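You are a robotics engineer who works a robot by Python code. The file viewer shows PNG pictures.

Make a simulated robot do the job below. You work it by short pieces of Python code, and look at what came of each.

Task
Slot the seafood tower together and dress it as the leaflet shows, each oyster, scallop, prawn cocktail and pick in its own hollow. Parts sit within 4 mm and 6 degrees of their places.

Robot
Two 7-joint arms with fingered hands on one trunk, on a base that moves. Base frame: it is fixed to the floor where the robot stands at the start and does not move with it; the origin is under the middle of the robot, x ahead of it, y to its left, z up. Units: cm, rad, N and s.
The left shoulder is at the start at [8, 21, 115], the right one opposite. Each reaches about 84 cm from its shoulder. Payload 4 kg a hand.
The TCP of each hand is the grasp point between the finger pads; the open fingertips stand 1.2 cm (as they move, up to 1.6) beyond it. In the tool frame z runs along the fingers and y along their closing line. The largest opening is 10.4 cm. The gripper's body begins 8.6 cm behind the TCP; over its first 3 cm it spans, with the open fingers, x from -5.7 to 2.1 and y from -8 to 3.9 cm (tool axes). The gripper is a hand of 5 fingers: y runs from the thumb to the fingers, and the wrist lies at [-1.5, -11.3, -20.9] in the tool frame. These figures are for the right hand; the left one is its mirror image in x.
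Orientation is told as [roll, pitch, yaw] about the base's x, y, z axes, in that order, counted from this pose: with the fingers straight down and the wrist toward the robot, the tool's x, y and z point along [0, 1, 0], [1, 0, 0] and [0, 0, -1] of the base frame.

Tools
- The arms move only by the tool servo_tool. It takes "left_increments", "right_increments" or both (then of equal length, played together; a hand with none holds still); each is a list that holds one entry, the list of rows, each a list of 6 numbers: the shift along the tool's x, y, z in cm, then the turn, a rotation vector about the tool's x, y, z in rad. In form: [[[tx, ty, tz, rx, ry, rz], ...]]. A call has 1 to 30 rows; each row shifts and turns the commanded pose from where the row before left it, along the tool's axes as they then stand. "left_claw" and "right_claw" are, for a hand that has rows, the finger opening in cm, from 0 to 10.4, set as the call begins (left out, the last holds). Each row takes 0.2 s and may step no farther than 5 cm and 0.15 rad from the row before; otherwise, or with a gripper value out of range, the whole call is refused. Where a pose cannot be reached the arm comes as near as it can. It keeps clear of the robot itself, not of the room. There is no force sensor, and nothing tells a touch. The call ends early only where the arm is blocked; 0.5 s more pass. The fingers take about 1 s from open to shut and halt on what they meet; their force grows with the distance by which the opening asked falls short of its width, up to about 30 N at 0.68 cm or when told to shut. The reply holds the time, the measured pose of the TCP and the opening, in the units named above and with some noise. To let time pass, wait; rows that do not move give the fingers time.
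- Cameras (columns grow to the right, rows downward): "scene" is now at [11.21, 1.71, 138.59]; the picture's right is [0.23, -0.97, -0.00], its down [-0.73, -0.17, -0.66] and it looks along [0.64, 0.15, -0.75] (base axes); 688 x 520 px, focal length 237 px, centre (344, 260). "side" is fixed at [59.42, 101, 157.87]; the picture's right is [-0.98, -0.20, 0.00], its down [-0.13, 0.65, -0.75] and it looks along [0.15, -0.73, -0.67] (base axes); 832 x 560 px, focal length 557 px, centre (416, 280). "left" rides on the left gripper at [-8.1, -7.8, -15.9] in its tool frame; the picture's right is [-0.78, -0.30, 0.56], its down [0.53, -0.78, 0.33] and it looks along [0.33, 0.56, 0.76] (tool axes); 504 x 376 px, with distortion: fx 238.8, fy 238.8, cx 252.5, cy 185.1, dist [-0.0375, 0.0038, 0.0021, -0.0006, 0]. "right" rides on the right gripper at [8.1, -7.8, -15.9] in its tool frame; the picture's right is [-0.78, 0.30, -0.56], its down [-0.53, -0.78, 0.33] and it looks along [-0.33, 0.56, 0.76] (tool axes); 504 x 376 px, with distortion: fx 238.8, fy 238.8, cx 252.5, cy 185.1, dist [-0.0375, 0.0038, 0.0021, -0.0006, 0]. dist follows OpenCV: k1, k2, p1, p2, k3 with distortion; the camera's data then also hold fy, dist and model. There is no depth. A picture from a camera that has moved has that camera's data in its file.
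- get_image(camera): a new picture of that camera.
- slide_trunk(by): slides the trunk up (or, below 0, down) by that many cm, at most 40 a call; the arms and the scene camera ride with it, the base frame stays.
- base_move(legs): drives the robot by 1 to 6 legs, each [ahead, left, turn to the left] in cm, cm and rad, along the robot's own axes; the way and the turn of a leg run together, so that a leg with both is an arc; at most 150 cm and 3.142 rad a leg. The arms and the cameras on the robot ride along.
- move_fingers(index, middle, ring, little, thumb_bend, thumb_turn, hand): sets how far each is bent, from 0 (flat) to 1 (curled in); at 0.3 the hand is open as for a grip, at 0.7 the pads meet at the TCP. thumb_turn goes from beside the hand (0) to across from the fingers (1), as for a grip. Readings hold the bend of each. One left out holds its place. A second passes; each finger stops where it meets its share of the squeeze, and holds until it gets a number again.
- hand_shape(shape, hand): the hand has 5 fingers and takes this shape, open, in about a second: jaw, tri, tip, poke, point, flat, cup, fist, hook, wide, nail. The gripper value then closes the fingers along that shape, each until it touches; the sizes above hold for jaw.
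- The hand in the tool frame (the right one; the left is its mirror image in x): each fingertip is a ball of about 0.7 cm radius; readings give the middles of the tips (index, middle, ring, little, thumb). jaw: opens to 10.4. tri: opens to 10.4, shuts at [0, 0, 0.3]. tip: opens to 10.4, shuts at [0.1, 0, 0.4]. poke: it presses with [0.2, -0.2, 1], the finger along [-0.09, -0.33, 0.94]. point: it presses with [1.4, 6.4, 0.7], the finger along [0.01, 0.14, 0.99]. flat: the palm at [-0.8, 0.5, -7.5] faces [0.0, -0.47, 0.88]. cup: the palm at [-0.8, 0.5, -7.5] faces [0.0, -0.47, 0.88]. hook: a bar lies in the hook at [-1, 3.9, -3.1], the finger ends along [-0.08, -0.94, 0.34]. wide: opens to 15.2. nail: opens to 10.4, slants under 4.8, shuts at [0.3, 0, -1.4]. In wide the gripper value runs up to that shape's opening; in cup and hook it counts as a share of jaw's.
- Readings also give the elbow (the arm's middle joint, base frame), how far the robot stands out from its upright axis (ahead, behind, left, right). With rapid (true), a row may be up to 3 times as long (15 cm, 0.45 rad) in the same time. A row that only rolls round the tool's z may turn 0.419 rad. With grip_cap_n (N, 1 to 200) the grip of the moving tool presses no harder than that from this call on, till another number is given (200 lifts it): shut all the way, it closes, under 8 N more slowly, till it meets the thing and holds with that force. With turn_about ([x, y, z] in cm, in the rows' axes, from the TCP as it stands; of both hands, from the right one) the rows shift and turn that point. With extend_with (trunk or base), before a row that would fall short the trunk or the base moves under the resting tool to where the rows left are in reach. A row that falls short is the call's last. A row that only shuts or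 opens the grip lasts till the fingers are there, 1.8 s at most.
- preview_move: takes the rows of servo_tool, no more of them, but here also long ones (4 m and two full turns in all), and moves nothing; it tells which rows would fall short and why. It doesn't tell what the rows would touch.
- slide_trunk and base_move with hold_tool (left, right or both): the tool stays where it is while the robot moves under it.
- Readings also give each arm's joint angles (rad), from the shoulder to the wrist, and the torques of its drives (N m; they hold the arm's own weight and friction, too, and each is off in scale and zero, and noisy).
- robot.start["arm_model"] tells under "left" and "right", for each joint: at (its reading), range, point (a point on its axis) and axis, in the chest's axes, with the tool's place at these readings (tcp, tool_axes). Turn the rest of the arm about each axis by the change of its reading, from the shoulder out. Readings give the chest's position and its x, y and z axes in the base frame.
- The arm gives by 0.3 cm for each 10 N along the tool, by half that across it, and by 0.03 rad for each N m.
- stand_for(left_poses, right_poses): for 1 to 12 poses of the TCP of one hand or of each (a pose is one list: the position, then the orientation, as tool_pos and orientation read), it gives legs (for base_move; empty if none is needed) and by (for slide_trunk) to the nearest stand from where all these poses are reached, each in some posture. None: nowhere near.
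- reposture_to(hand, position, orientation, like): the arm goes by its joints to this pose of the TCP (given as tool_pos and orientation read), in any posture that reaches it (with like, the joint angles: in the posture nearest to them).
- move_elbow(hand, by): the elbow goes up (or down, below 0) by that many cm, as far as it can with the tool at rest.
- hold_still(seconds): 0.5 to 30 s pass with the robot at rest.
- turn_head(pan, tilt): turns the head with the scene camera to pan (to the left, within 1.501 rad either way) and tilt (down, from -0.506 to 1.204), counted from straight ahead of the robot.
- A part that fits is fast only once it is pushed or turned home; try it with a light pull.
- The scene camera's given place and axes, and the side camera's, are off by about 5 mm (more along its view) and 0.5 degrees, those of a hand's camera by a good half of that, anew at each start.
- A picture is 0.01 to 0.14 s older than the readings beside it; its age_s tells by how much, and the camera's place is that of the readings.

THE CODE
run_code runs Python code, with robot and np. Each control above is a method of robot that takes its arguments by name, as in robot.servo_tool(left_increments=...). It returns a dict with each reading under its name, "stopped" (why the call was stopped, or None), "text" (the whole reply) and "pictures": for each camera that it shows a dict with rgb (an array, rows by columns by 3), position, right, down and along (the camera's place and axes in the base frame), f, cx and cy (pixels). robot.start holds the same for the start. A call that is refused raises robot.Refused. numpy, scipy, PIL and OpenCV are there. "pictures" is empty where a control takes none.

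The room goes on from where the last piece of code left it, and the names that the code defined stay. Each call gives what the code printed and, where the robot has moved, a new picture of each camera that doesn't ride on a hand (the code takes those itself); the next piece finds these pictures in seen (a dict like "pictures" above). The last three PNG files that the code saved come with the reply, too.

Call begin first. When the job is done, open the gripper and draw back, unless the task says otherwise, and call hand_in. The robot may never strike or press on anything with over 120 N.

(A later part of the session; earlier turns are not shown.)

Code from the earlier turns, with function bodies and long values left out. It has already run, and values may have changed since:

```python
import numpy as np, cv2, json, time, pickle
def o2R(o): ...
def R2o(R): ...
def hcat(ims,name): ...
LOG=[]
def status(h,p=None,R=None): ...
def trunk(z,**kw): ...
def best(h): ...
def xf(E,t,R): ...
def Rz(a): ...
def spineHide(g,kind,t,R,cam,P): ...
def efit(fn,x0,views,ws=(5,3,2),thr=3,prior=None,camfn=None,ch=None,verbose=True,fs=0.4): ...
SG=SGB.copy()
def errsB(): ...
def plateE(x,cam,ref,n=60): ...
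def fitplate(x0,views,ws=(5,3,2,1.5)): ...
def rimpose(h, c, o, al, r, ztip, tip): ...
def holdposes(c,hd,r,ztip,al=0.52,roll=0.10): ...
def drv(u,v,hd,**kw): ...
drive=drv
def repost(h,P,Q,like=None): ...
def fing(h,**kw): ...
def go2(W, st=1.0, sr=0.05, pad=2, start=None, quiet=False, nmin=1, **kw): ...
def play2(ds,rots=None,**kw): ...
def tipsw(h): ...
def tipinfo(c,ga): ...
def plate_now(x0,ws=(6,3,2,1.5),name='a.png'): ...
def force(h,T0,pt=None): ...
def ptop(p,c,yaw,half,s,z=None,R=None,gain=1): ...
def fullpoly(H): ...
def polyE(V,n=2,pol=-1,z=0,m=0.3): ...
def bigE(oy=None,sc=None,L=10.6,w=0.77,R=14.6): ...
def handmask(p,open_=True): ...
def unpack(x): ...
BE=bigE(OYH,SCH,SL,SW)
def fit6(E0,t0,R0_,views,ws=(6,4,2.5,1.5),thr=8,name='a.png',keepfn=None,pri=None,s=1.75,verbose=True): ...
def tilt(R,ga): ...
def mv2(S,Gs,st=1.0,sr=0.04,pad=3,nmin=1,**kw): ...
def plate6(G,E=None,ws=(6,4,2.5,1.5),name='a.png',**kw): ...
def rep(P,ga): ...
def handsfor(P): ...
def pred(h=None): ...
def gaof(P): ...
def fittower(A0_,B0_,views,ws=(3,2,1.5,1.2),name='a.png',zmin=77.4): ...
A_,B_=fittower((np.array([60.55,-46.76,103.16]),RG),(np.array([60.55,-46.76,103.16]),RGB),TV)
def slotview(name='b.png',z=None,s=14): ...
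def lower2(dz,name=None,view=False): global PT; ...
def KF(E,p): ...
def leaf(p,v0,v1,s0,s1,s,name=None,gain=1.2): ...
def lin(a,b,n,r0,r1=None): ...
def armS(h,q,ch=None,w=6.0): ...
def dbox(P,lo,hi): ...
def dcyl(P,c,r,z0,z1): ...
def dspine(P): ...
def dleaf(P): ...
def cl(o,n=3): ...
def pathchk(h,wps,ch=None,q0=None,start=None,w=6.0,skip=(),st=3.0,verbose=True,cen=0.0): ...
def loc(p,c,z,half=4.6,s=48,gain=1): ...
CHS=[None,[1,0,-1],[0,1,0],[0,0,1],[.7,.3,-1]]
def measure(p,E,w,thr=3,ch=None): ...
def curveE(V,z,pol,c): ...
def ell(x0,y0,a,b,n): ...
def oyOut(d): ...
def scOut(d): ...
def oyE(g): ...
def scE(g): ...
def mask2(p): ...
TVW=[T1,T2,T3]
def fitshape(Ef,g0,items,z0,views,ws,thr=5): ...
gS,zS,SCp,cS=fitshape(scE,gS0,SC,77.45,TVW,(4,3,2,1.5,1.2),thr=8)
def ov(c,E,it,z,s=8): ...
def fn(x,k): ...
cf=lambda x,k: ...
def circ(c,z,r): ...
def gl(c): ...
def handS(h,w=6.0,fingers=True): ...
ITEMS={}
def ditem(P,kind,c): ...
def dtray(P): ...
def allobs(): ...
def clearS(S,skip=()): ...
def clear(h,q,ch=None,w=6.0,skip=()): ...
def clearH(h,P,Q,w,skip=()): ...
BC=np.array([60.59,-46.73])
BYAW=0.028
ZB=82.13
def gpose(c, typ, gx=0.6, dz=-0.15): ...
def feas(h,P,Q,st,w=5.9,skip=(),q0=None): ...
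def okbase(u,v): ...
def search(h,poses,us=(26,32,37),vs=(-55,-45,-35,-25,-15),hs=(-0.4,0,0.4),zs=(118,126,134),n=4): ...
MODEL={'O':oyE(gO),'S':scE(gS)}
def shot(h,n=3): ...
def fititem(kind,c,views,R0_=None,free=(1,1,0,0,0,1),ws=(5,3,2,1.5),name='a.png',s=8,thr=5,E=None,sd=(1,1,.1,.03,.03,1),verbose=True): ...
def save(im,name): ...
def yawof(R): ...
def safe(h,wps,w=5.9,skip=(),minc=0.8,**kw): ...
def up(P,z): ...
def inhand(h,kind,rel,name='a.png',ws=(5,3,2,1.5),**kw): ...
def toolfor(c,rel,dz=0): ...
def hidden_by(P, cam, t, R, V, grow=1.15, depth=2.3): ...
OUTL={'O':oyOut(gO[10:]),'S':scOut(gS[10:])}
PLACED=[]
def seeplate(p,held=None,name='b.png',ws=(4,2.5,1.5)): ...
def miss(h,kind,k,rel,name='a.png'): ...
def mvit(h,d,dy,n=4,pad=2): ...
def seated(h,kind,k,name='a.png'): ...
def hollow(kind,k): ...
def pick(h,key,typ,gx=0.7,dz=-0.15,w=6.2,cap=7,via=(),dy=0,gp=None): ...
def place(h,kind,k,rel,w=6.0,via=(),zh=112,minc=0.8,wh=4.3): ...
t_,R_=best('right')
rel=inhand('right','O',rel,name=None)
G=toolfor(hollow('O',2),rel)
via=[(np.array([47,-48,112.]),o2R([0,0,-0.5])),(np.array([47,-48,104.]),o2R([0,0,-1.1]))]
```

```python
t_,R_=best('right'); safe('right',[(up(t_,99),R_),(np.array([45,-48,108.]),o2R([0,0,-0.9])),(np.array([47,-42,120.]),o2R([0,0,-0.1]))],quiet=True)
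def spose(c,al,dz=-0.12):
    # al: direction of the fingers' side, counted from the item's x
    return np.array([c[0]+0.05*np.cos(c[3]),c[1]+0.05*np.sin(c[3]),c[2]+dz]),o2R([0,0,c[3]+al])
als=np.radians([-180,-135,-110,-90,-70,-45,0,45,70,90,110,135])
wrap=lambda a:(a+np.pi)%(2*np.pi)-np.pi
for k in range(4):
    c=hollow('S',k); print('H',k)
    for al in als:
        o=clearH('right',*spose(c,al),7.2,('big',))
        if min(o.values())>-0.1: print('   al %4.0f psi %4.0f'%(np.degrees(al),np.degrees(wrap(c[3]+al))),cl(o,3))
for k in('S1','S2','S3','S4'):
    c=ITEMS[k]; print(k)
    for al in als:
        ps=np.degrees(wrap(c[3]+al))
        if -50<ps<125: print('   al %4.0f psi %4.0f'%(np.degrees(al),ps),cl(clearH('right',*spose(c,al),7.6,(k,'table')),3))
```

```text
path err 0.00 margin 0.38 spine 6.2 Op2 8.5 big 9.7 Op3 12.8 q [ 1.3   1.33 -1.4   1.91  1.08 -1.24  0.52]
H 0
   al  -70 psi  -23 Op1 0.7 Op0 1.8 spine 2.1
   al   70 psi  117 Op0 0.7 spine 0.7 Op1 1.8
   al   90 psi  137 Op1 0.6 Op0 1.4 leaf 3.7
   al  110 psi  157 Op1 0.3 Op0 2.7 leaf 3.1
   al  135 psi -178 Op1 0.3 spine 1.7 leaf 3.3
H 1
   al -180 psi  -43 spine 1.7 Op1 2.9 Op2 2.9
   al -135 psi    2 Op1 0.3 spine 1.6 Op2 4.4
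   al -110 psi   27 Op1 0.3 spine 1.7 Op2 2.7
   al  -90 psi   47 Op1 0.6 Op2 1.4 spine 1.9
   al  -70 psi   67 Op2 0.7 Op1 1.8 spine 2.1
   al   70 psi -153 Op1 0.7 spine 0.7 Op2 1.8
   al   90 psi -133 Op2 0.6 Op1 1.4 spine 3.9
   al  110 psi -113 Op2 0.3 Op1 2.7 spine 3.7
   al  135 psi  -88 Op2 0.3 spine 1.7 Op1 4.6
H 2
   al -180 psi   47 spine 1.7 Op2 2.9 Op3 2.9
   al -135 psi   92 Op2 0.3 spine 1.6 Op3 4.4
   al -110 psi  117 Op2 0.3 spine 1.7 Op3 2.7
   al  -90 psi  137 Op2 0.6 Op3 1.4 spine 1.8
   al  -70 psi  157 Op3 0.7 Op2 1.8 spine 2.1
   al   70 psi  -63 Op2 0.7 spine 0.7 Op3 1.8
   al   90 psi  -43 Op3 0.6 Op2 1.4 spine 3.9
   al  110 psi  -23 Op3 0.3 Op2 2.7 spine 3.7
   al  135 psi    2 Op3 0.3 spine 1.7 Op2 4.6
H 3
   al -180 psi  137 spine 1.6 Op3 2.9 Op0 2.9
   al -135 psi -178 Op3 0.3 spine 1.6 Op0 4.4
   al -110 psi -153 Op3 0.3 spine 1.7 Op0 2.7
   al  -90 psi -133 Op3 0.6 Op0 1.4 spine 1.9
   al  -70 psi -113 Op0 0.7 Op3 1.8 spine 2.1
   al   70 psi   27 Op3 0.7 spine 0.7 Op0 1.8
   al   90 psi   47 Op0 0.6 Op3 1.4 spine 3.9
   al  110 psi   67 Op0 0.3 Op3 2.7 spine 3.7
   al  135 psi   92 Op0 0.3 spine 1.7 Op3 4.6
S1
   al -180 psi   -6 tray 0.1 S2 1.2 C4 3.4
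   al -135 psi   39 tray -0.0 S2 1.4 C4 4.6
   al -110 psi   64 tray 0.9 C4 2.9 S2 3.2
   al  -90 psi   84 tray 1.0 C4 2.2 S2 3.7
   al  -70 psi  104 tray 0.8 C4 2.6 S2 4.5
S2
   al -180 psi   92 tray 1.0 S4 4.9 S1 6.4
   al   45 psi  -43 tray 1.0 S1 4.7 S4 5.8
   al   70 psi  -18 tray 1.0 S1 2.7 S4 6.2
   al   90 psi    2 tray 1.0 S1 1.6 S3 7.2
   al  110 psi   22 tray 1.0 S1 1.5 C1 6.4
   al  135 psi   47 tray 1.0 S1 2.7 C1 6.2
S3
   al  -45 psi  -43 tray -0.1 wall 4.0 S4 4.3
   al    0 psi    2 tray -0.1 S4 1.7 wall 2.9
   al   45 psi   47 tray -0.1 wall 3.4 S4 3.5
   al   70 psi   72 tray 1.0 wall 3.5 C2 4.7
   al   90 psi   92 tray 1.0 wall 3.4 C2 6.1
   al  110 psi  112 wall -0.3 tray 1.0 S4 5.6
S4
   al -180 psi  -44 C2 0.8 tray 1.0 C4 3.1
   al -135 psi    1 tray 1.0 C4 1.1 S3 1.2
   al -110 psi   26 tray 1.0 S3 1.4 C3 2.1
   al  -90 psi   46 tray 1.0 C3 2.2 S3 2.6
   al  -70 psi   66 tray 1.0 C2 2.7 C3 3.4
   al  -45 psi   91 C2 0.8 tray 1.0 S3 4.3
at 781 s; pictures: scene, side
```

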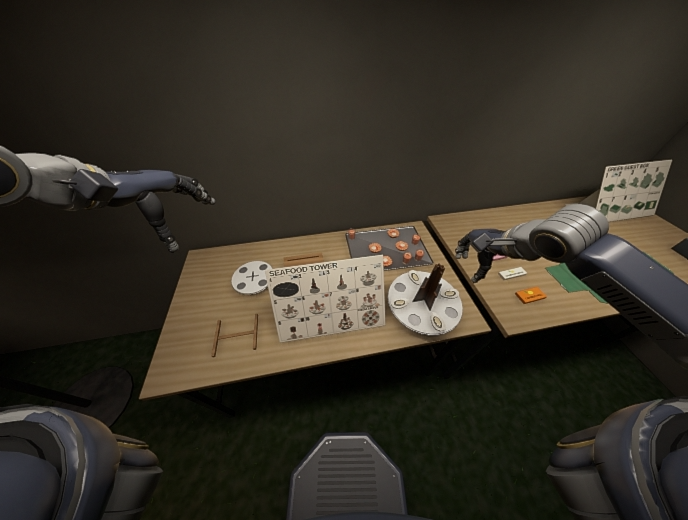

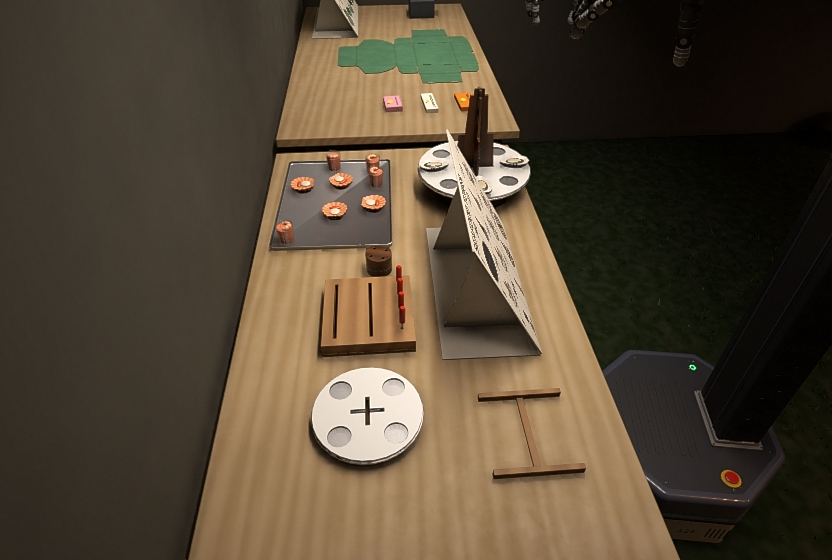

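```python
PLAN={'S3':(3,82),'S4':(0,-74),'S1':(1,-82),'S2':(2,-180)}
for k,(hk,al) in PLAN.items():
    al=np.radians(al); G=spose(ITEMS[k],al); print(k,'pick psi %.2f'%wrap(ITEMS[k][3]+al))
    search('right',[G],us=(30,37),vs=(-37,),hs=(0.2,0.55),zs=(124,130),n=2)
    G=spose(hollow('S',hk),al); print(' place psi %.2f'%wrap(hollow('S',hk)[3]+al),cl(clearH('right',*G,6.8,('big',)),4))
    search('right',[G,(up(G[0],110),G[1])],us=(8,18),vs=(-50,-37,-20),hs=(0,0.3),zs=(132,),n=2)
```

```text
S3 pick psi 1.46
  (37, -37, 0.55, 124) 5.8 | m 0.25 wall 4.6 [ 0.88  1.05 -1.15  0.29  1.72 -1.23 -1.76]
 place psi 0.67 Op0 1.1 Op3 1.2 spine 2.5 table 7.4
  (8, -50, 0, 132) 8.0 | m 0.78 spine 8.6 [ 0.3   1.02 -1.69  0.82  1.27 -0.48 -0.08] | m 0.71 spine 26.3 [ 0.45  1.45 -1.46  1.28  1.33 -1.01  0.17]
  (8, -50, 0.3, 132) 8.0 | m 0.78 spine 8.6 [ 0.88  0.96 -1.78  1.15  0.97 -0.53  0.13] | m 0.71 spine 26.3 [ 0.96  1.46 -1.5   1.58  1.29 -1.02  0.28]
S4 pick psi 1.08
  (30, -37, 0.2, 124) 8.0 | m 0.53 spine 12.1 [ 0.61  1.02 -1.39  0.56  1.78 -0.88 -1.24]
  (30, -37, 0.55, 124) 8.0 | m 0.57 spine 11.1 [ 1.3   0.99 -1.57  0.9   1.73 -0.87 -1.18]
 place psi -0.48 Op1 0.9 leaf 1.5 Op0 1.6 spine 2.3
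  (8, -20, 0, 132) 7.7 | m 0.97 spine 4.6 [ 0.48  0.89 -1.58  1.02  0.29 -1.03  1.43] | m 0.55 spine 23.5 [ 0.58  1.51 -1.55  1.46  0.88 -1.45  1.38]
  (8, -20, 0.3, 132) 7.6 | m 0.79 spine 4.4 [ 1.08  0.81 -1.71  1.3   0.17 -1.1   1.42] | m 0.54 spine 23.6 [ 1.08  1.54 -1.59  1.72  0.9  -1.47  1.46]
S1 pick psi 1.61
  (30, -37, 0.2, 124) 8.0 | m 0.74 spine 10.4 [ 0.52  0.99 -1.48  0.77  1.77 -1.01 -1.41]
  (30, -37, 0.2, 130) 8.0 | m 0.46 spine 9.2 [ 0.37  0.91 -1.37  0.49  1.82 -0.99 -1.62]
 place psi 0.95 Op1 1.1 Op2 1.2 spine 2.3 leaf 5.8
  (8, -50, 0, 132) 8.0 | m 0.82 spine 6.4 [ 0.16  0.9  -1.75  1.2   0.69 -0.6   0.45] | m 0.73 spine 25.3 [ 0.21  1.43 -1.48  1.63  1.14 -1.09  0.51]
  (8, -50, 0.3, 132) 8.0 | m 0.69 spine 6.4 [ 0.69  0.8  -1.87  1.46  0.46 -0.69  0.55] | m 0.67 spine 25.3 [ 0.63  1.44 -1.52  1.9   1.07 -1.14  0.68]
S2 pick psi 1.60
  (37, -37, 0.2, 124) 8.0 | m 0.49 spine 9.4 [ 0.33  1.02 -1.36  0.53  1.81 -1.04 -1.48]
  (37, -37, 0.55, 124) 8.0 | m 0.82 spine 9.4 [ 1.05  0.98 -1.59  0.96  1.74 -0.98 -1.35]
 place psi 0.81 spine 1.8 Op3 2.9 Op2 2.9 table 7.4
  (8, -50, 0, 132) 8.0 | m 0.63 spine 15.5 [ 0.77  0.87 -1.94  1.47  0.7  -0.59  0.26] | m 0.66 spine 29.9 [ 0.73  1.45 -1.53  1.91  1.23 -1.05  0.41]
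  (8, -37, 0, 132) 8.0 | m 0.45 spine 15.5 [ 1.08  1.06 -2.12  1.47  1.23 -0.42 -0.28] | m 0.65 spine 29.9 [ 1.16  1.48 -1.55  1.92  1.53 -0.98 -0.07]
at 781 s; pictures: none, as the robot has not moved
```

```python
for al in(82,72):
    G=spose(ITEMS['S3'],np.radians(al)); search('right',[G],us=(37,40),vs=(-36,-30),hs=(0.3,0.45,0.6),zs=(119,122),n=5)
```

```text
(40, -36, 0.6, 119) 7.7 | m 0.60 wall 4.6 [ 1.27  1.1  -1.48  0.79  1.83 -1.2  -1.52]
  (40, -36, 0.45, 119) 7.7 | m 0.64 wall 4.6 [ 0.99  1.11 -1.42  0.68  1.83 -1.2  -1.52]
  (40, -36, 0.3, 119) 7.7 | m 0.46 wall 4.6 [ 0.69  1.13 -1.34  0.49  1.84 -1.21 -1.57]
  (40, -36, 0.6, 122) 7.7 | m 0.65 wall 4.6 [ 1.22  1.05 -1.46  0.69  1.83 -1.18 -1.59]
  (40, -36, 0.45, 122) 7.7 | m 0.53 wall 4.6 [ 0.94  1.06 -1.4   0.57  1.84 -1.18 -1.6 ]
  (37, -36, 0.45, 119) 8.0 | m 0.56 wall 6.6 [ 0.94  1.11 -1.38  0.6   1.82 -1.11 -1.41]
  (37, -36, 0.6, 119) 8.0 | m 0.65 spine 6.5 [ 1.22  1.1  -1.45  0.72  1.82 -1.11 -1.4 ]
  (37, -36, 0.6, 122) 8.0 | m 0.59 wall 6.6 [ 1.17  1.06 -1.42  0.62  1.83 -1.09 -1.48]
  (40, -36, 0.3, 119) 8.0 | m 0.63 wall 6.6 [ 0.79  1.1  -1.4   0.67  1.8  -1.07 -1.34]
  (40, -36, 0.3, 122) 8.0 | m 0.52 wall 6.6 [ 0.73  1.06 -1.38  0.56  1.81 -1.05 -1.43]
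at 781 s; pictures: none, as the robot has not moved
```

```python
PLAN['S3']=(3,78)
drive(20,-34,0.2); drive(39,-36,0.45); status('right'); status('left')
t_,R_=best('right'); safe('right',[(np.array([95,-45,120.]),o2R([0,0,1.0]))],quiet=True,claw=7.6)
trunk(122.5)
def spick(key,via=(),**kw):
    al=np.radians(PLAN[key][1]); return pick('right',key,0,w=7.6,gp=lambda c:spose(c,al),via=via,**kw)
rel=spick('S3')
```

```text
robot [ 19.72 -34.16   0.19 141.11]
robot [ 39.02 -35.9    0.45 141.03]
right pos [ 95.38 -41.96 120.  ] ori [0.003, -0.003, 0.513] open 6.12 q [ 1.32  1.36 -1.43  1.92  1.1  -1.2   0.54] elb [ 72.33 -75.19 134.67] t 788
left pos [ 68.4   11.32 135.45] ori [-0.1, -0.201, 0.154] open 10.34 q [ 1.4   1.49 -1.01  1.85  1.61 -1.28  0.17] elb [ 27.32  14.69 137.49] t 788
path err 0.00 margin 0.46 wall 14.4 spine 30.1 leaf 31.4 C4 38.5 q [ 1.41  1.3  -1.35  1.75  1.51 -1.21 -0.28]
robot [ 38.99 -36.12   0.45 122.49]
grasp clear tray 1.0 table 1.4 wall 3.8
path err 0.00 margin 0.50 wall 3.8 S3 4.6 tray 6.0 C2 6.4 q [ 0.99  1.08 -1.26  0.73  1.67 -1.23 -1.4 ]
fit n [107] mad [0.16]
S at [106.12 -48.98  77.47] yaw 0.027 pitch -0.001 roll 0.000 moved [-0.01  0.07  0.  ]
fit n [106] mad [0.24]
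S at [106.12 -49.04  77.47] yaw 0.026 pitch -0.001 roll 0.001 moved [-0.   -0.06  0.  ]
to go [-0.06  0.13 -2.19]
down to 77.34 [-0.02  0.02  0.03 -0.  ] [-0.25 -0.37 -0.37 -0.31  0.01 -0.07 -0.1 ]
fit n [85] mad [0.31]
S at [106.12 -49.01  77.47] yaw 0.025 pitch -0.001 roll 0.000 moved [-0.    0.03  0.  ]
item in tool [ 0.07 -0.02 -0.12]
right open 5.39 tips [[0.9, 3.27, 0.4], [-0.89, 3.3, 0.34], [-2.48, -0.73, -6.17], [-3.5, -0.79, -6.74], [0.03, -3.74, 0.29]] bend [0.5, 0.5, 0.99, 1.0, 0.49, 1.0]
fit n [72] mad [0.31]
S at [106.03 -49.23  77.53] yaw 0.018 pitch -0.026 roll -0.003 moved [-0.08 -0.21  0.06]
  in tool [ 0.11 -0.24 -0.18] open 5.39
fit n [71] mad [0.22]
S at [105.93 -49.19  83.83] yaw 0.020 pitch -0.058 roll 0.032 moved [-0.01 -0.01 -0.02]
  in tool [ 0.12 -0.26 -0.17] open 5.39
at 805 s; pictures: scene, side, a.png
```

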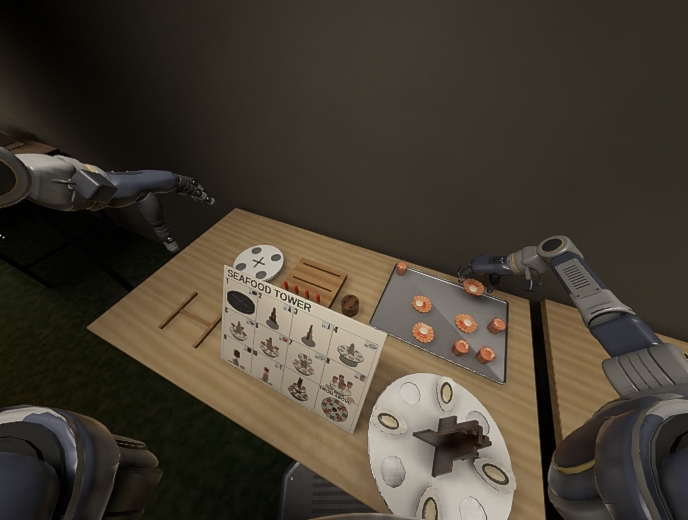

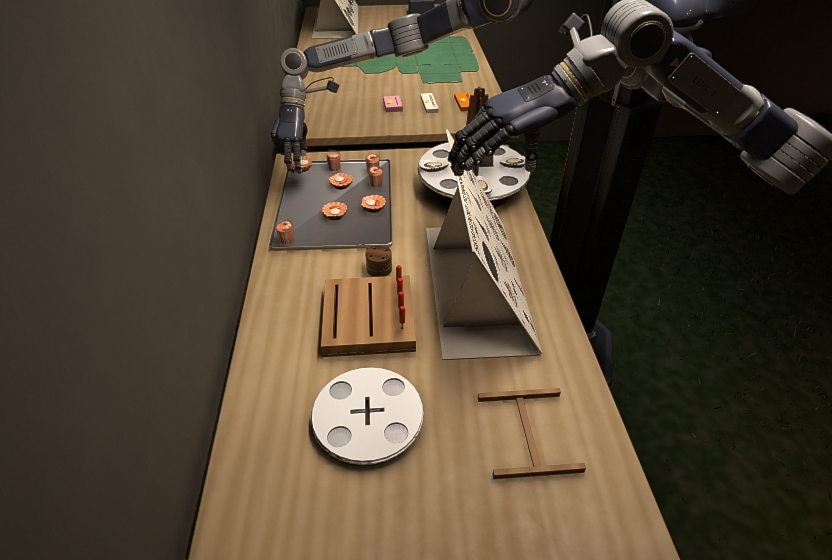

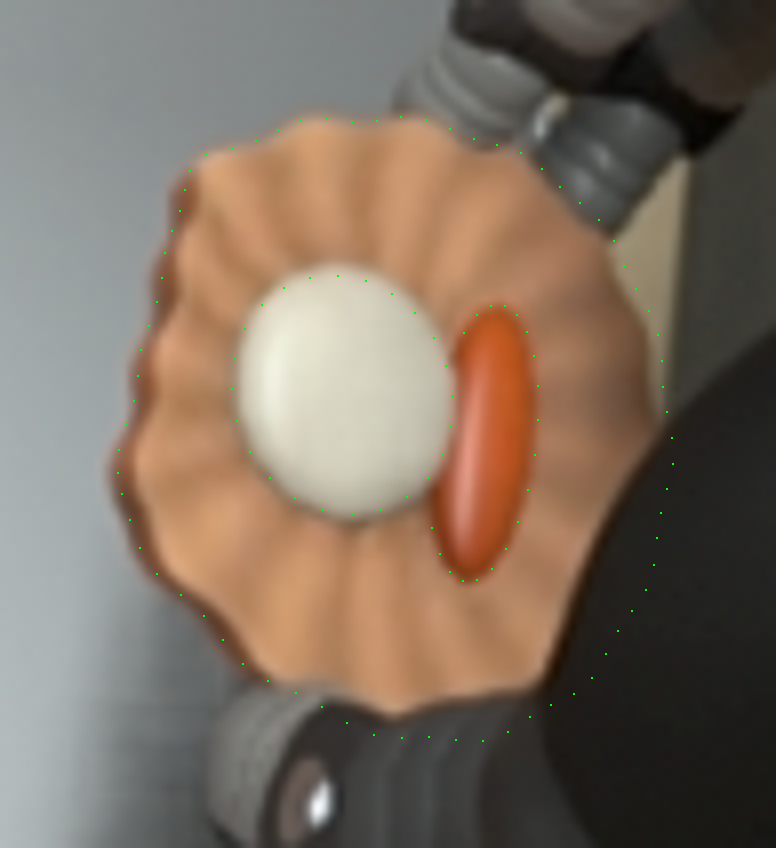

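```python
def vdep(E,cam):
    if E.shape[1]<11: return E
    d=cam-E[:,:3]; d/=np.linalg.norm(d,axis=1)[:,None]; f=(E[:,6:9]*d).sum(1); E=E.copy(); i=(E[:,10]==1)&(f>0.3); E[i,10]=5; return E
CHS=CHS[:5]+[[.8,.3,-.2]]
if 'measure2' not in globals(): measure2=measure
def measure(p,E,w,thr=3,ch=None): return measure2(p,vdep(E,np.array(p['position'])),w,thr,ch)
SV=[p for p in LOG if p['cam']=='right' and p['st']['time_s']>790 and 'mask' in p][:3]; print([p['position'] for p in SV])
gS2,zS2,SCp2,cS=fitshape(scE,gS,SCp,zS,TVW+SV,(2.5,2,1.5,1.2),thr=8); print(gS2[:10],zS2,SCp2); V=scOut(gS2[10:]); print(V.min(0),V.max(0))
save(hcat([ov(cS[k],scE(gS2),SCp2[2],zS2,6) for k in(2,3,5)],None),'b.png')
gS=gS2; MODEL['S']=scE(gS); OUTL['S']=V
rel=inhand('right','S',rel); rel=inhand('right','S',rel)
```

```text
[array([ 96.81, -55.13,  99.18]), array([ 96.68, -55.4 ,  95.78]), array([ 96.63, -55.23,  93.59])]
fit n [422, 247, 284, 453, 425, 378] mad [0.13 0.14 0.15 0.14 0.13 0.14]
[-0.87  0.01  1.23  1.22 -0.15  0.83 -0.01  0.62  1.47 -0.29] 77.53838768135941 [[ 87.06 -38.87   3.05]
 [ 96.94 -36.36  -1.55]
 [106.11 -49.02   0.02]
 [ 95.75 -50.21   2.37]]
[-3.07 -3.13] [3.02 3.09]
fit n [72] mad [0.16]
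S at [105.97 -49.16  83.86] yaw 0.026 pitch 0.007 roll 0.010 moved [0.04 0.03 0.03]
  in tool [ 0.09 -0.22 -0.2 ] open 5.39
fit n [71] mad [0.15]
S at [105.97 -49.16  83.86] yaw 0.026 pitch 0.008 roll 0.010 moved [ 0. -0. -0.]
  in tool [ 0.09 -0.22 -0.2 ] open 5.39
at 805 s; pictures: b.png, a.png
```

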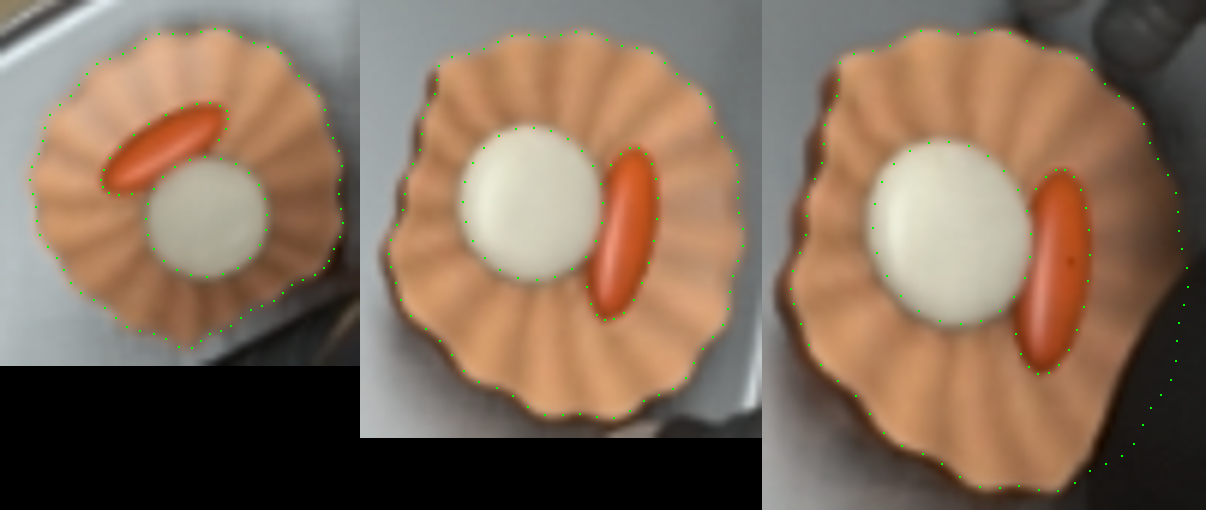

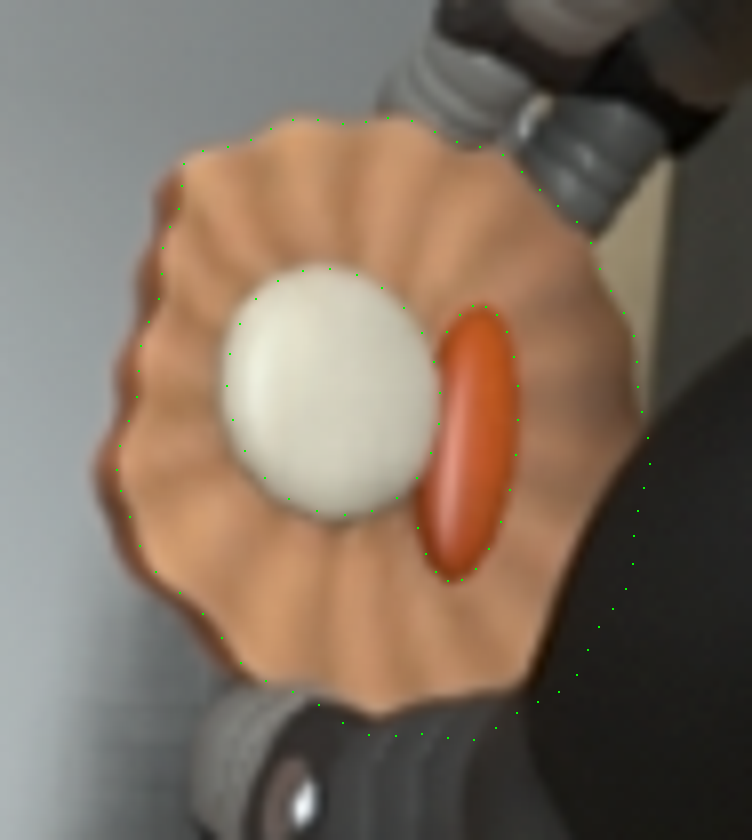

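```python
for i,k in enumerate(('S1','S2','S3','S4')):
    if k in ITEMS: ITEMS[k]=np.array([*SCp2[i,:2],77.53,SCp2[i,2]])
t_,R_=best('right'); safe('right',[(np.array([103,-48,96.]),R_),(np.array([94,-42,109.]),o2R([0,0,0.9]))],w=5.6,pad=1,quiet=True)
trunk(132); drive(24,-40,0.3); drive(11,-50,0.2); status('right')
place('right','S',3,rel,w=6.9,wh=5.6,minc=0.5)
```

```text
path err 0.00 margin 0.56 wall 4.5 C2 8.2 tray 9.2 S4 9.6 q [ 1.3   1.45 -1.19  1.81  1.52 -1.33  0.03]
robot [ 39.07 -36.07   0.45 131.92]
robot [ 23.71 -40.17   0.3  132.  ]
robot [ 11.38 -49.83   0.2  132.02]
right pos [ 63.33 -69.05 118.55] ori [-0.002, -0.003, 0.652] open 5.36 q [ 1.34  1.54 -1.25  1.82  1.59 -1.24  0.03] elb [ 33.91 -97.16 130.22] t 814
path err 0.00 margin 0.61 spine 4.8 Op0 7.8 Op3 8.0 big 8.7 q [ 0.85  0.98 -1.64  1.45  0.78 -0.84  0.35]
path err 0.00 margin 0.79 spine 1.8 Op0 3.1 big 3.2 Op3 3.2 q [ 0.82  0.96 -1.76  1.32  0.75 -0.66  0.4 ]
right pos [ 68.73 -54.18  86.53] ori [-0.009, 0.008, 0.604] open 5.42 err [-0.05  0.03  0.04] 0.004 q [ 0.81  1.03 -1.83  1.33  0.77 -0.64  0.48] elb [ 43.37 -85.26 116.88] t 819
fit n [71] mad [0.14]
S at [ 68.56 -54.13  86.74] yaw -0.749 pitch -0.034 roll -0.007 moved [-0.02  0.01 -0.05]
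  in tool [ 0.11 -0.23 -0.15] open 5.42
plate seen at [-0.14 -0.08 -0.04] yaw 0.001 n 10 mad 0.14
  to go [-0.14 -0.2  -3.3 ] dyaw -0.008
fit n [72] mad [0.12]
S at [ 68.55 -54.27  84.81] yaw -0.754 pitch -0.024 roll 0.003 moved [ 0.   -0.03  0.03]
  in tool [ 0.08 -0.25 -0.18] open 5.39
plate seen at [-0.1  -0.05  0.  ] yaw 0.000 n 3 mad 0.08
  to go [-0.1  -0.04 -1.32] dyaw -0.003
fit n [71] mad [0.13]
S at [ 68.49 -54.35  83.91] yaw -0.752 pitch -0.020 roll 0.005 moved [ 0. -0.  0.]
  in tool [ 0.07 -0.25 -0.18] open 5.37
plate seen at [-0.1  -0.01  0.  ] yaw 0.000 n 2 mad 0.08
  to go [-0.04  0.09 -0.42] dyaw -0.005
  dtq [-0.56 -0.35  0.03 -0.34  0.08  0.13  0.05]
fit n [71] mad [0.12]
S at [ 68.44 -54.3   83.6 ] yaw -0.749 pitch -0.011 roll 0.006 moved [-0.   -0.01  0.01]
  in tool [ 0.07 -0.26 -0.19] open 5.37
plate seen at [-0.15 -0.03  0.  ] yaw 0.001 n 4 mad 0.20
  to go [-0.03  0.02 -0.11] dyaw -0.008
  dtq [-0.12  0.64 -0.22 -0.21  0.13  0.03 -0.06]
right open 6.95 tips [[0.9, 4.11, 0.39], [-0.95, 4.17, 0.46], [-2.52, -0.73, -5.64], [-3.65, -0.85, -6.24], [-0.01, -4.34, 0.28]] bend [0.43, 0.44, 0.96, 0.97, 0.43, 0.99]
fit n [107] mad [0.08]
S at [ 68.44 -54.34  83.46] yaw -0.740 pitch -0.009 roll 0.005 moved [-0.1  -0.09  0.17]
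plate seen at [-0.12 -0.06  0.01] yaw 0.000 n 7 mad 0.24
SEAT radial 10.98 tang -0.01 height 1.32 | yaw 0.017 pitch -0.009 roll 0.005
at 827 s; pictures: scene, side, a.png, b.png
```

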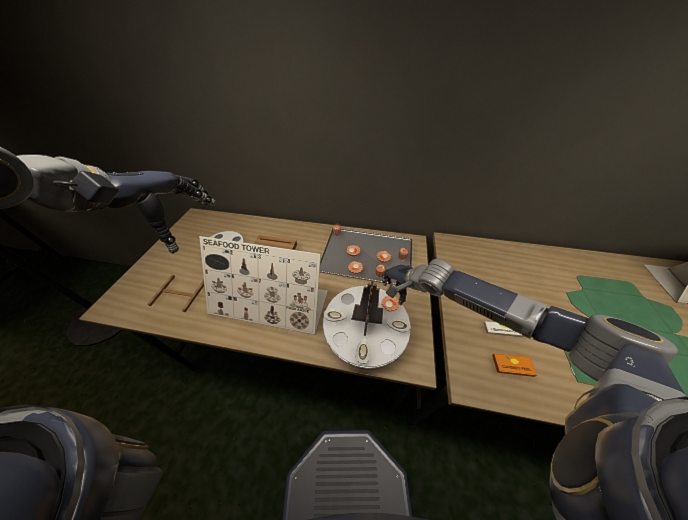

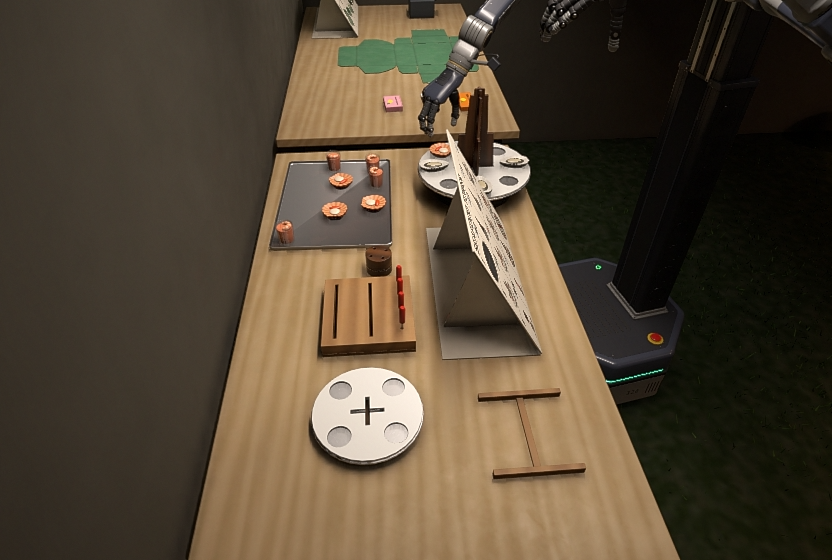

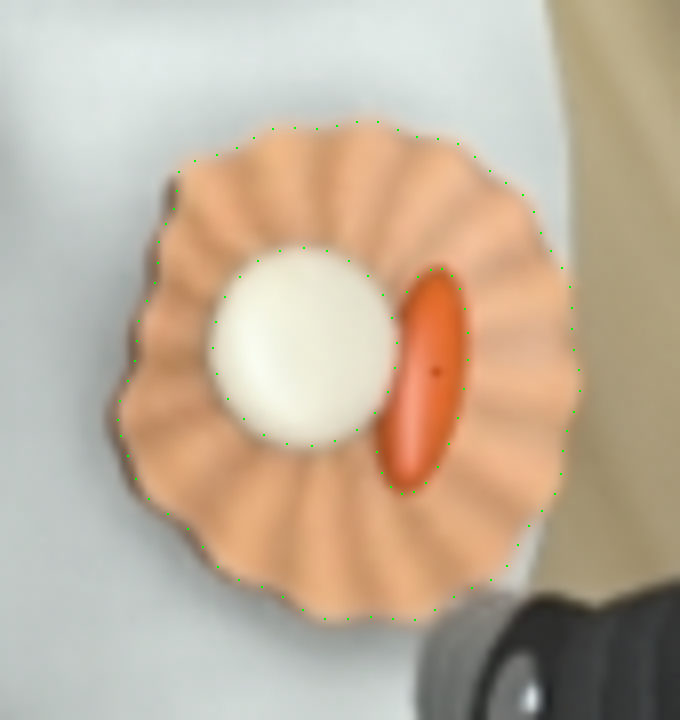

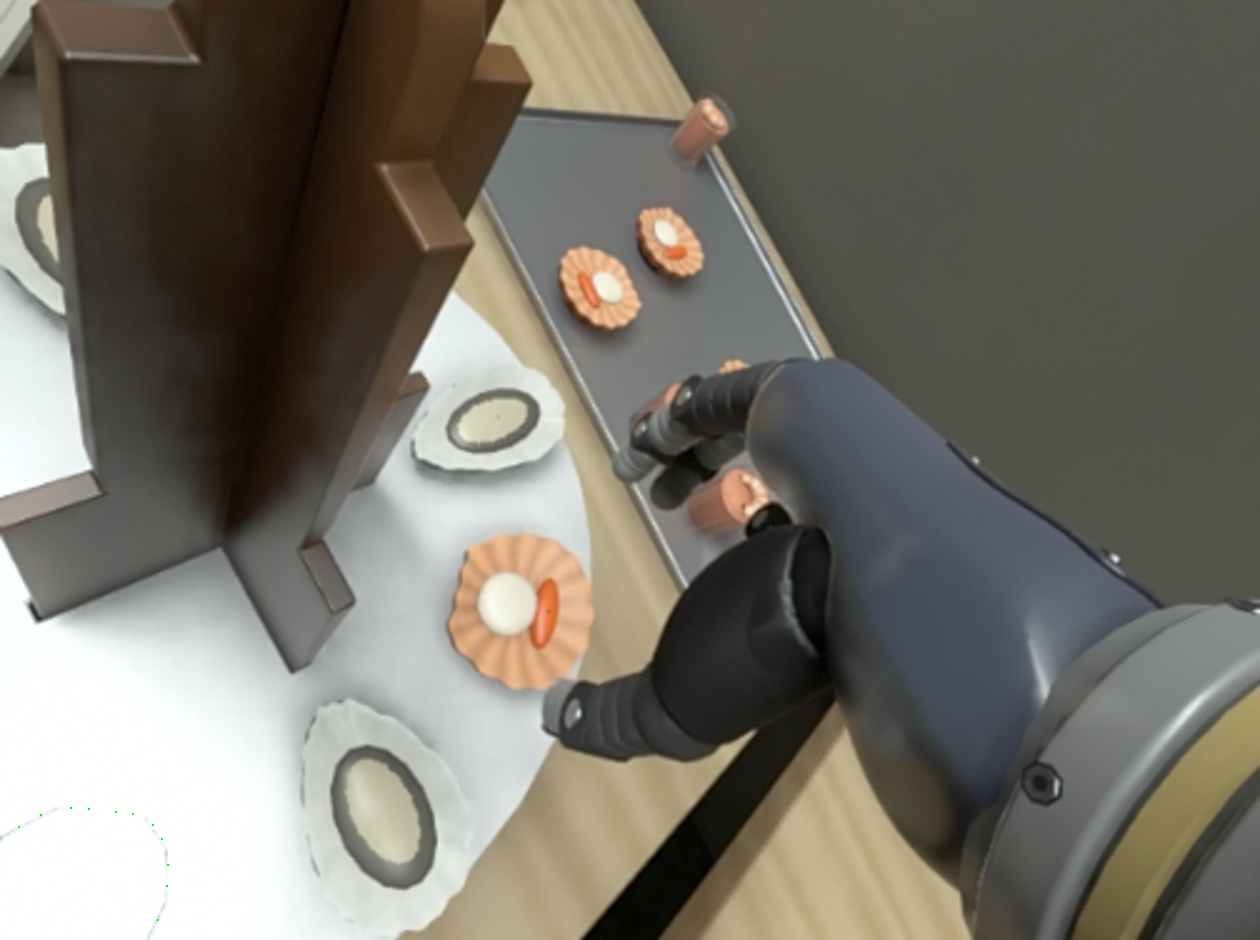

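```python
code='''
def seeplate(p,held=None,name='b.png',ws=(4,2.5,1.5)):
    parts=[np.c_[BE,np.zeros(len(BE))]]; own=[np.full(len(BE),-1)]
    for i,(kind,t,R) in enumerate(PLACED):
        a=np.round((np.arctan2(t[1]-BC[1],t[0]-BC[0])-BYAW)/(np.pi/4))*np.pi/4; E=MODEL[kind][48:] if kind=='O' else MODEL[kind]
        parts.append(xf(E,Rz(a)@[10.63 if kind=='O' else 10.97,0,1.33],Rz(a))); own.append(np.full(len(E),i))
    E0=np.vstack(parts); own=np.concatenate(own)
    def kf(E,p):
        c=p['position']; ok=~spineHide(SG,'B',*A_,c,E[:,:3])&~spineHide(SG,'B',*B_,c,E[:,:3])&(np.hypot(E[:,0]-BC[0],E[:,1]-BC[1])>6)
        for i,(kind,t,R) in enumerate(PLACED+([held] if held else [])): ok&=~hidden_by(E[:,:3],c,t,R,OUTL[kind])|(own==i)
        return ok
    t,R=fit6(E0,np.r_[BC,ZB],Rz(BYAW),[p],ws=ws,keepfn=kf,pri=np.array([1.5,1.5,8,300,300,80]),name=name,s=2.5,verbose=False)
    print('plate seen at',t-np.r_[BC,ZB],'yaw %.3f'%(yawof(R)-BYAW),'n',len(efit.r[0]),'mad %.2f'%np.median(np.abs(efit.r[0]))); return t,R
'''
open('/workdir/g4.py','w').write(code); exec(code)
BC=np.array([60.49,-46.72]); BYAW=0.026
last=PLACED.pop(); t,R=seated('right','S',3); PLACED.append(last)
t_,R_=best('right'); safe('right',[(up(t_,113),R_)],quiet=True,w=6.9,claw=7.6)
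drive(33,-37,0.3); trunk(125); status('right')
rel=spick('S4',via=[(np.array([94,-48,102.]),o2R([0,0,1.08]))])
```

```text
fit n [107] mad [0.09]
S at [ 68.44 -54.34  83.47] yaw -0.740 pitch -0.009 roll 0.005 moved [ 0.01 -0.08  0.18]
plate seen at [-0.09 -0.06  0.05] yaw -0.005 n 98 mad 0.13
SEAT radial 11.04 tang 0.11 height 1.28 | yaw 0.024 pitch -0.008 roll 0.005
path err 0.00 margin 0.75 spine 5.4 Sp3 8.2 Op0 8.4 Op3 8.4 q [ 0.83  1.41 -1.36  1.67  1.16 -1.21  0.43]
robot [ 33.05 -37.1    0.3  131.6 ]
robot [ 33.04 -37.23   0.3  124.85]
right pos [ 90.41 -36.37 106.58] ori [-0.016, 0.003, 0.692] open 7.62 q [ 0.84  1.54 -1.44  1.67  1.26 -1.12  0.48] elb [ 71.17 -72.17 123.64] t 834
grasp clear tray 1.0 table 1.4 C3 3.1
path err 0.00 margin 0.68 C2 4.0 C3 4.3 S4 4.6 C4 6.2 q [ 1.    0.96 -1.38  1.04  1.48 -0.97 -0.95]
fit n [105] mad [0.14]
S at [ 95.74 -50.22  77.53] yaw 2.368 pitch 0.000 roll -0.000 moved [-0.01 -0.02  0.  ]
fit n [89] mad [0.17]
S at [ 95.8  -50.24  77.53] yaw 2.371 pitch 0.000 roll -0.001 moved [ 0.06 -0.01  0.  ]
to go [-0.01 -0.14 -1.89]
down to 77.43 [-0.03 -0.07  0.02] [-0.54 -0.11 -0.28 -0.57  0.06 -0.08 -0.05]
fit n [77] mad [0.18]
S at [ 95.75 -50.15  77.53] yaw 2.370 pitch 0.000 roll -0.001 moved [-0.05  0.08  0.  ]
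item in tool [ 0.08 -0.03 -0.1 ]
right open 5.34 tips [[0.84, 3.28, 0.42], [-0.97, 3.23, 0.38], [-2.42, -0.66, -6.11], [-3.62, -0.8, -6.75], [-0.02, -3.75, 0.25]] bend [0.5, 0.51, 0.99, 1.0, 0.49, 1.0]
fit n [64] mad [0.11]
S at [ 95.67 -50.38  77.59] yaw 2.371 pitch -0.009 roll -0.017 moved [-0.09 -0.23  0.06]
  in tool [ 0.05 -0.27 -0.16] open 5.34
fit n [66] mad [0.12]
S at [ 95.57 -50.49  84.01] yaw 2.360 pitch 0.004 roll -0.008 moved [-0.02  0.01  0.  ]
  in tool [ 0.07 -0.27 -0.16] open 5.29
at 846 s; pictures: scene, side, b.png, a.png
```

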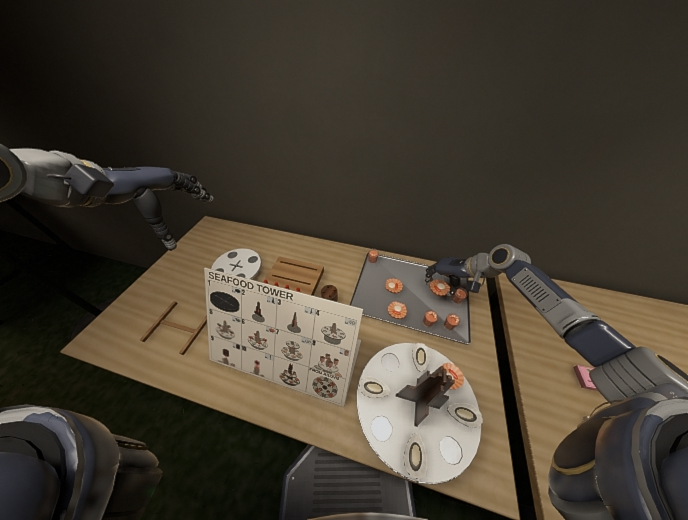

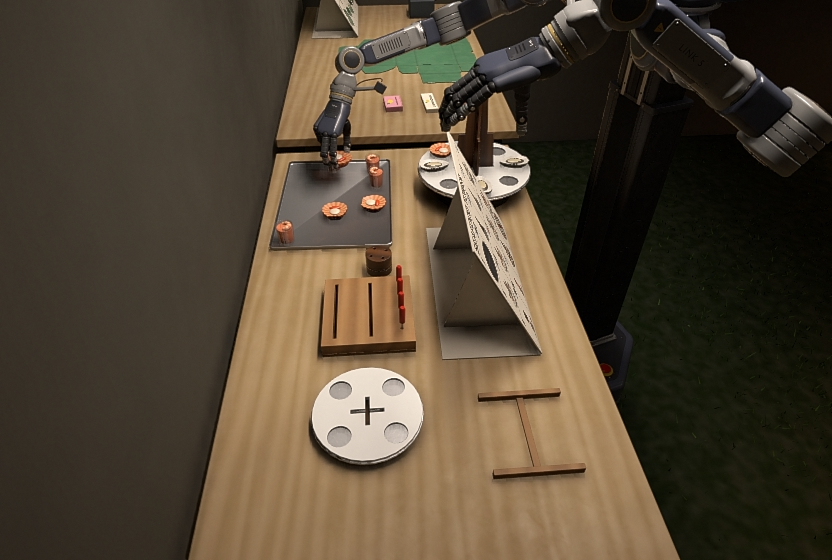

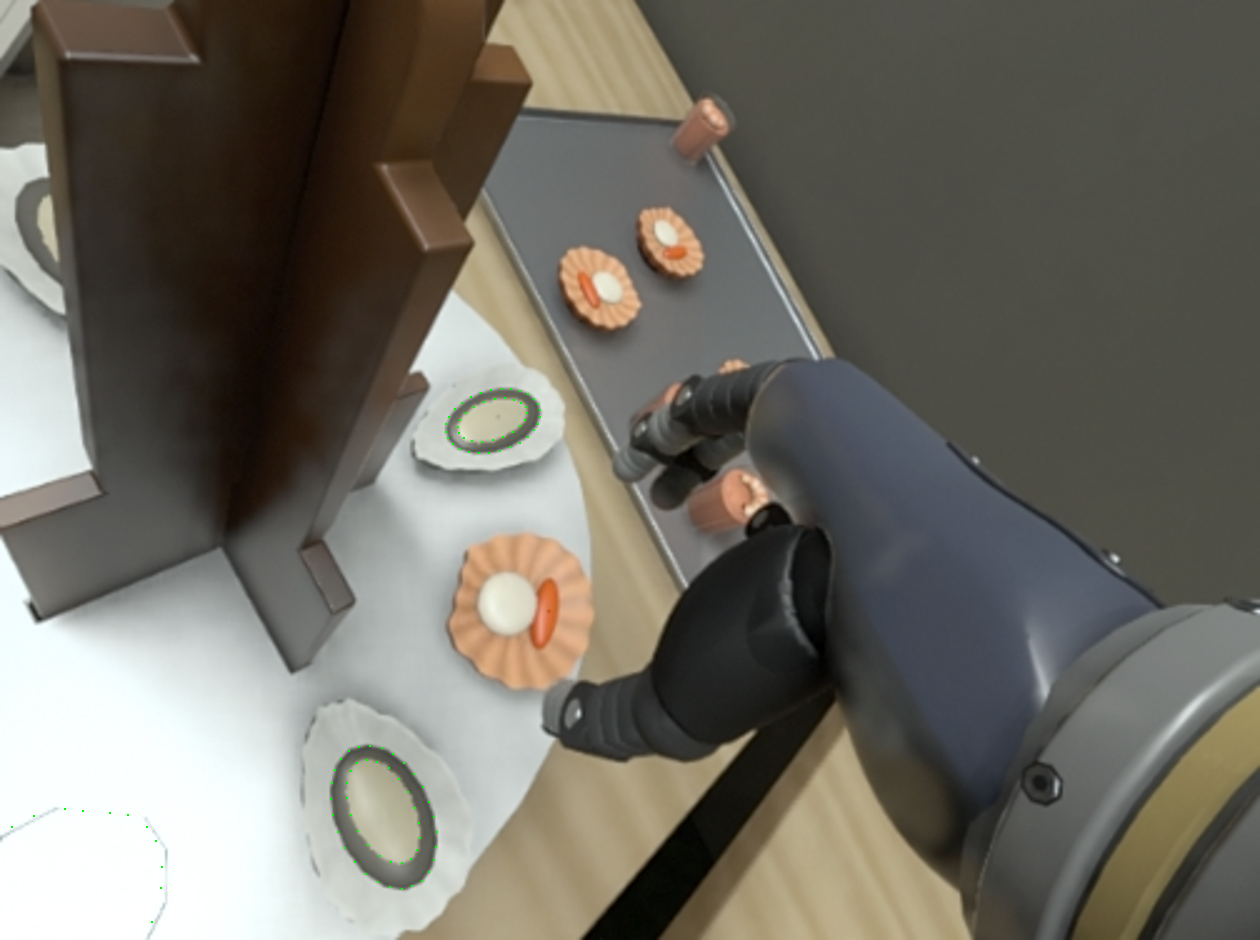

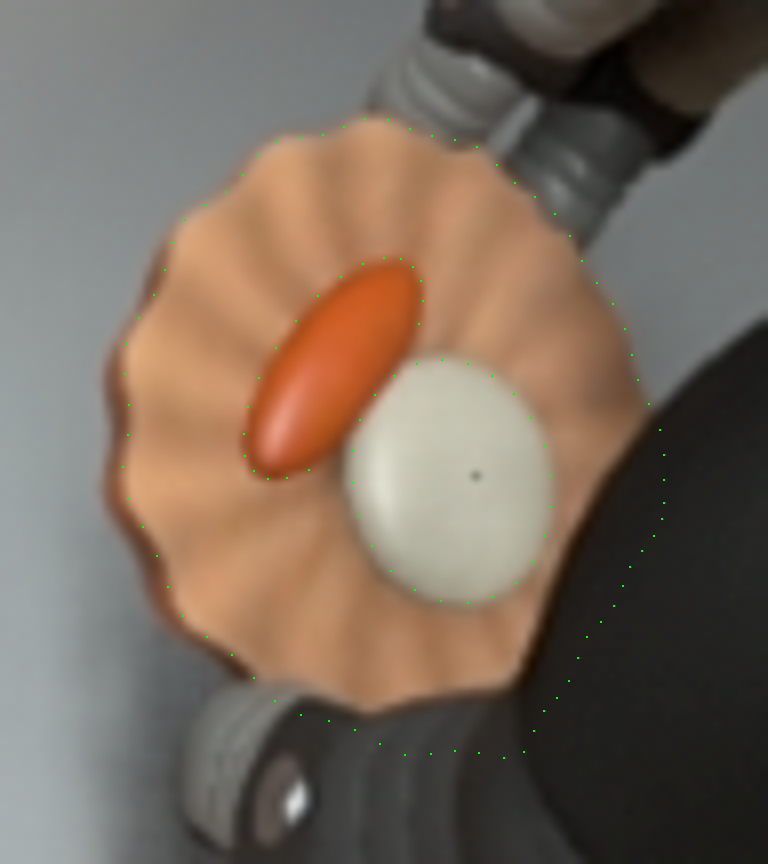

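```python
t_,R_=best('right'); safe('right',[(up(t_,96),R_),(np.array([90,-42,110.]),o2R([0,0,0.3]))],w=5.6,pad=1,quiet=True)
trunk(132); drive(10,-22,0.0); status('right')
place('right','S',0,rel,w=6.9,wh=5.6,minc=0.7)
```

```text
path err 0.00 margin 0.62 C2 6.2 C3 6.8 C4 7.8 table 10.2 q [ 0.93  1.53 -1.32  1.78  1.11 -1.39  0.83]
robot [ 32.98 -37.22   0.3  131.96]
robot [ 10.05 -22.29  -0.01 132.04]
right pos [ 62.97 -43.88 116.17] ori [0.003, -0.001, -0.003] open 5.29 q [ 0.95  1.59 -1.39  1.8   1.15 -1.31  0.88] elb [ 33.1  -69.08 132.  ] t 855
path err 0.00 margin 0.51 spine 3.0 leaf 6.3 Op0 7.8 Op1 8.0 q [ 0.53  1.14 -1.73  1.32  0.52 -1.23  1.54]
path err 0.00 margin 0.76 spine 2.4 leaf 3.0 Op0 3.1 Op1 3.2 q [ 0.5   1.04 -1.78  1.19  0.44 -1.12  1.58]
right pos [ 68.18 -38.93  86.55] ori [0.01, 0.014, -0.471] open 5.29 err [-0.05  0.04  0.02] 0.005 q [ 0.48  1.11 -1.87  1.2   0.51 -1.09  1.65] elb [ 40.65 -57.7  119.13] t 860
fit n [61] mad [0.12]
S at [ 68.04 -38.74  86.78] yaw 0.799 pitch 0.012 roll 0.016 moved [-0.01  0.01  0.04]
  in tool [ 0.07 -0.28 -0.2 ] open 5.29
plate seen at [-0.17  0.25  0.05] yaw 0.003 n 55 mad 0.21
  to go [-0.2   0.23 -3.23] dyaw 0.015
fit n [61] mad [0.12]
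S at [ 67.93 -38.58  84.89] yaw 0.815 pitch 0.015 roll 0.019 moved [-0.01  0.02  0.03]
  in tool [ 0.09 -0.3  -0.23] open 5.29
plate seen at [-0.09  0.13  0.06] yaw 0.007 n 43 mad 0.16
  to go [-0.04 -0.02 -1.34] dyaw 0.003
fit n [61] mad [0.09]
S at [ 67.96 -38.57  84.03] yaw 0.816 pitch 0.014 roll 0.019 moved [ 0.   -0.01 -0.01]
  in tool [ 0.08 -0.29 -0.22] open 5.29
plate seen at [-0.08  0.13  0.05] yaw 0.007 n 41 mad 0.23
  to go [-0.07 -0.02 -0.48] dyaw 0.002
  dtq [ 0.51 -0.05 -0.11  0.23  0.1  -0.04 -0.09]
fit n [61] mad [0.1]
S at [ 67.81 -38.63  83.53] yaw 0.816 pitch 0.011 roll 0.017 moved [0.   0.   0.01]
  in tool [ 0.08 -0.29 -0.23] open 5.29
plate seen at [-0.12  0.15  0.02] yaw 0.007 n 41 mad 0.19
  to go [ 0.04  0.06 -0.02] dyaw 0.002
  dtq [ 0.7  -0.21 -0.15  0.68  0.15 -0.01  0.01]
right open 6.96 tips [[0.93, 4.11, 0.42], [-0.9, 4.08, 0.43], [-2.48, -0.68, -5.57], [-3.7, -0.83, -6.16], [0.03, -4.28, 0.36]] bend [0.43, 0.44, 0.96, 0.97, 0.43, 0.99]
fit n [104] mad [0.1]
S at [ 67.87 -38.61  83.45] yaw 0.822 pitch -0.002 roll -0.001 moved [-0.16  0.17  0.16]
plate seen at [-0.18  0.24  0.12] yaw -0.005 n 62 mad 0.27
SEAT radial 10.91 tang -0.01 height 1.19 | yaw 0.015 pitch -0.001 roll 0.000
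at 867 s; pictures: scene, side, a.png, b.png
```

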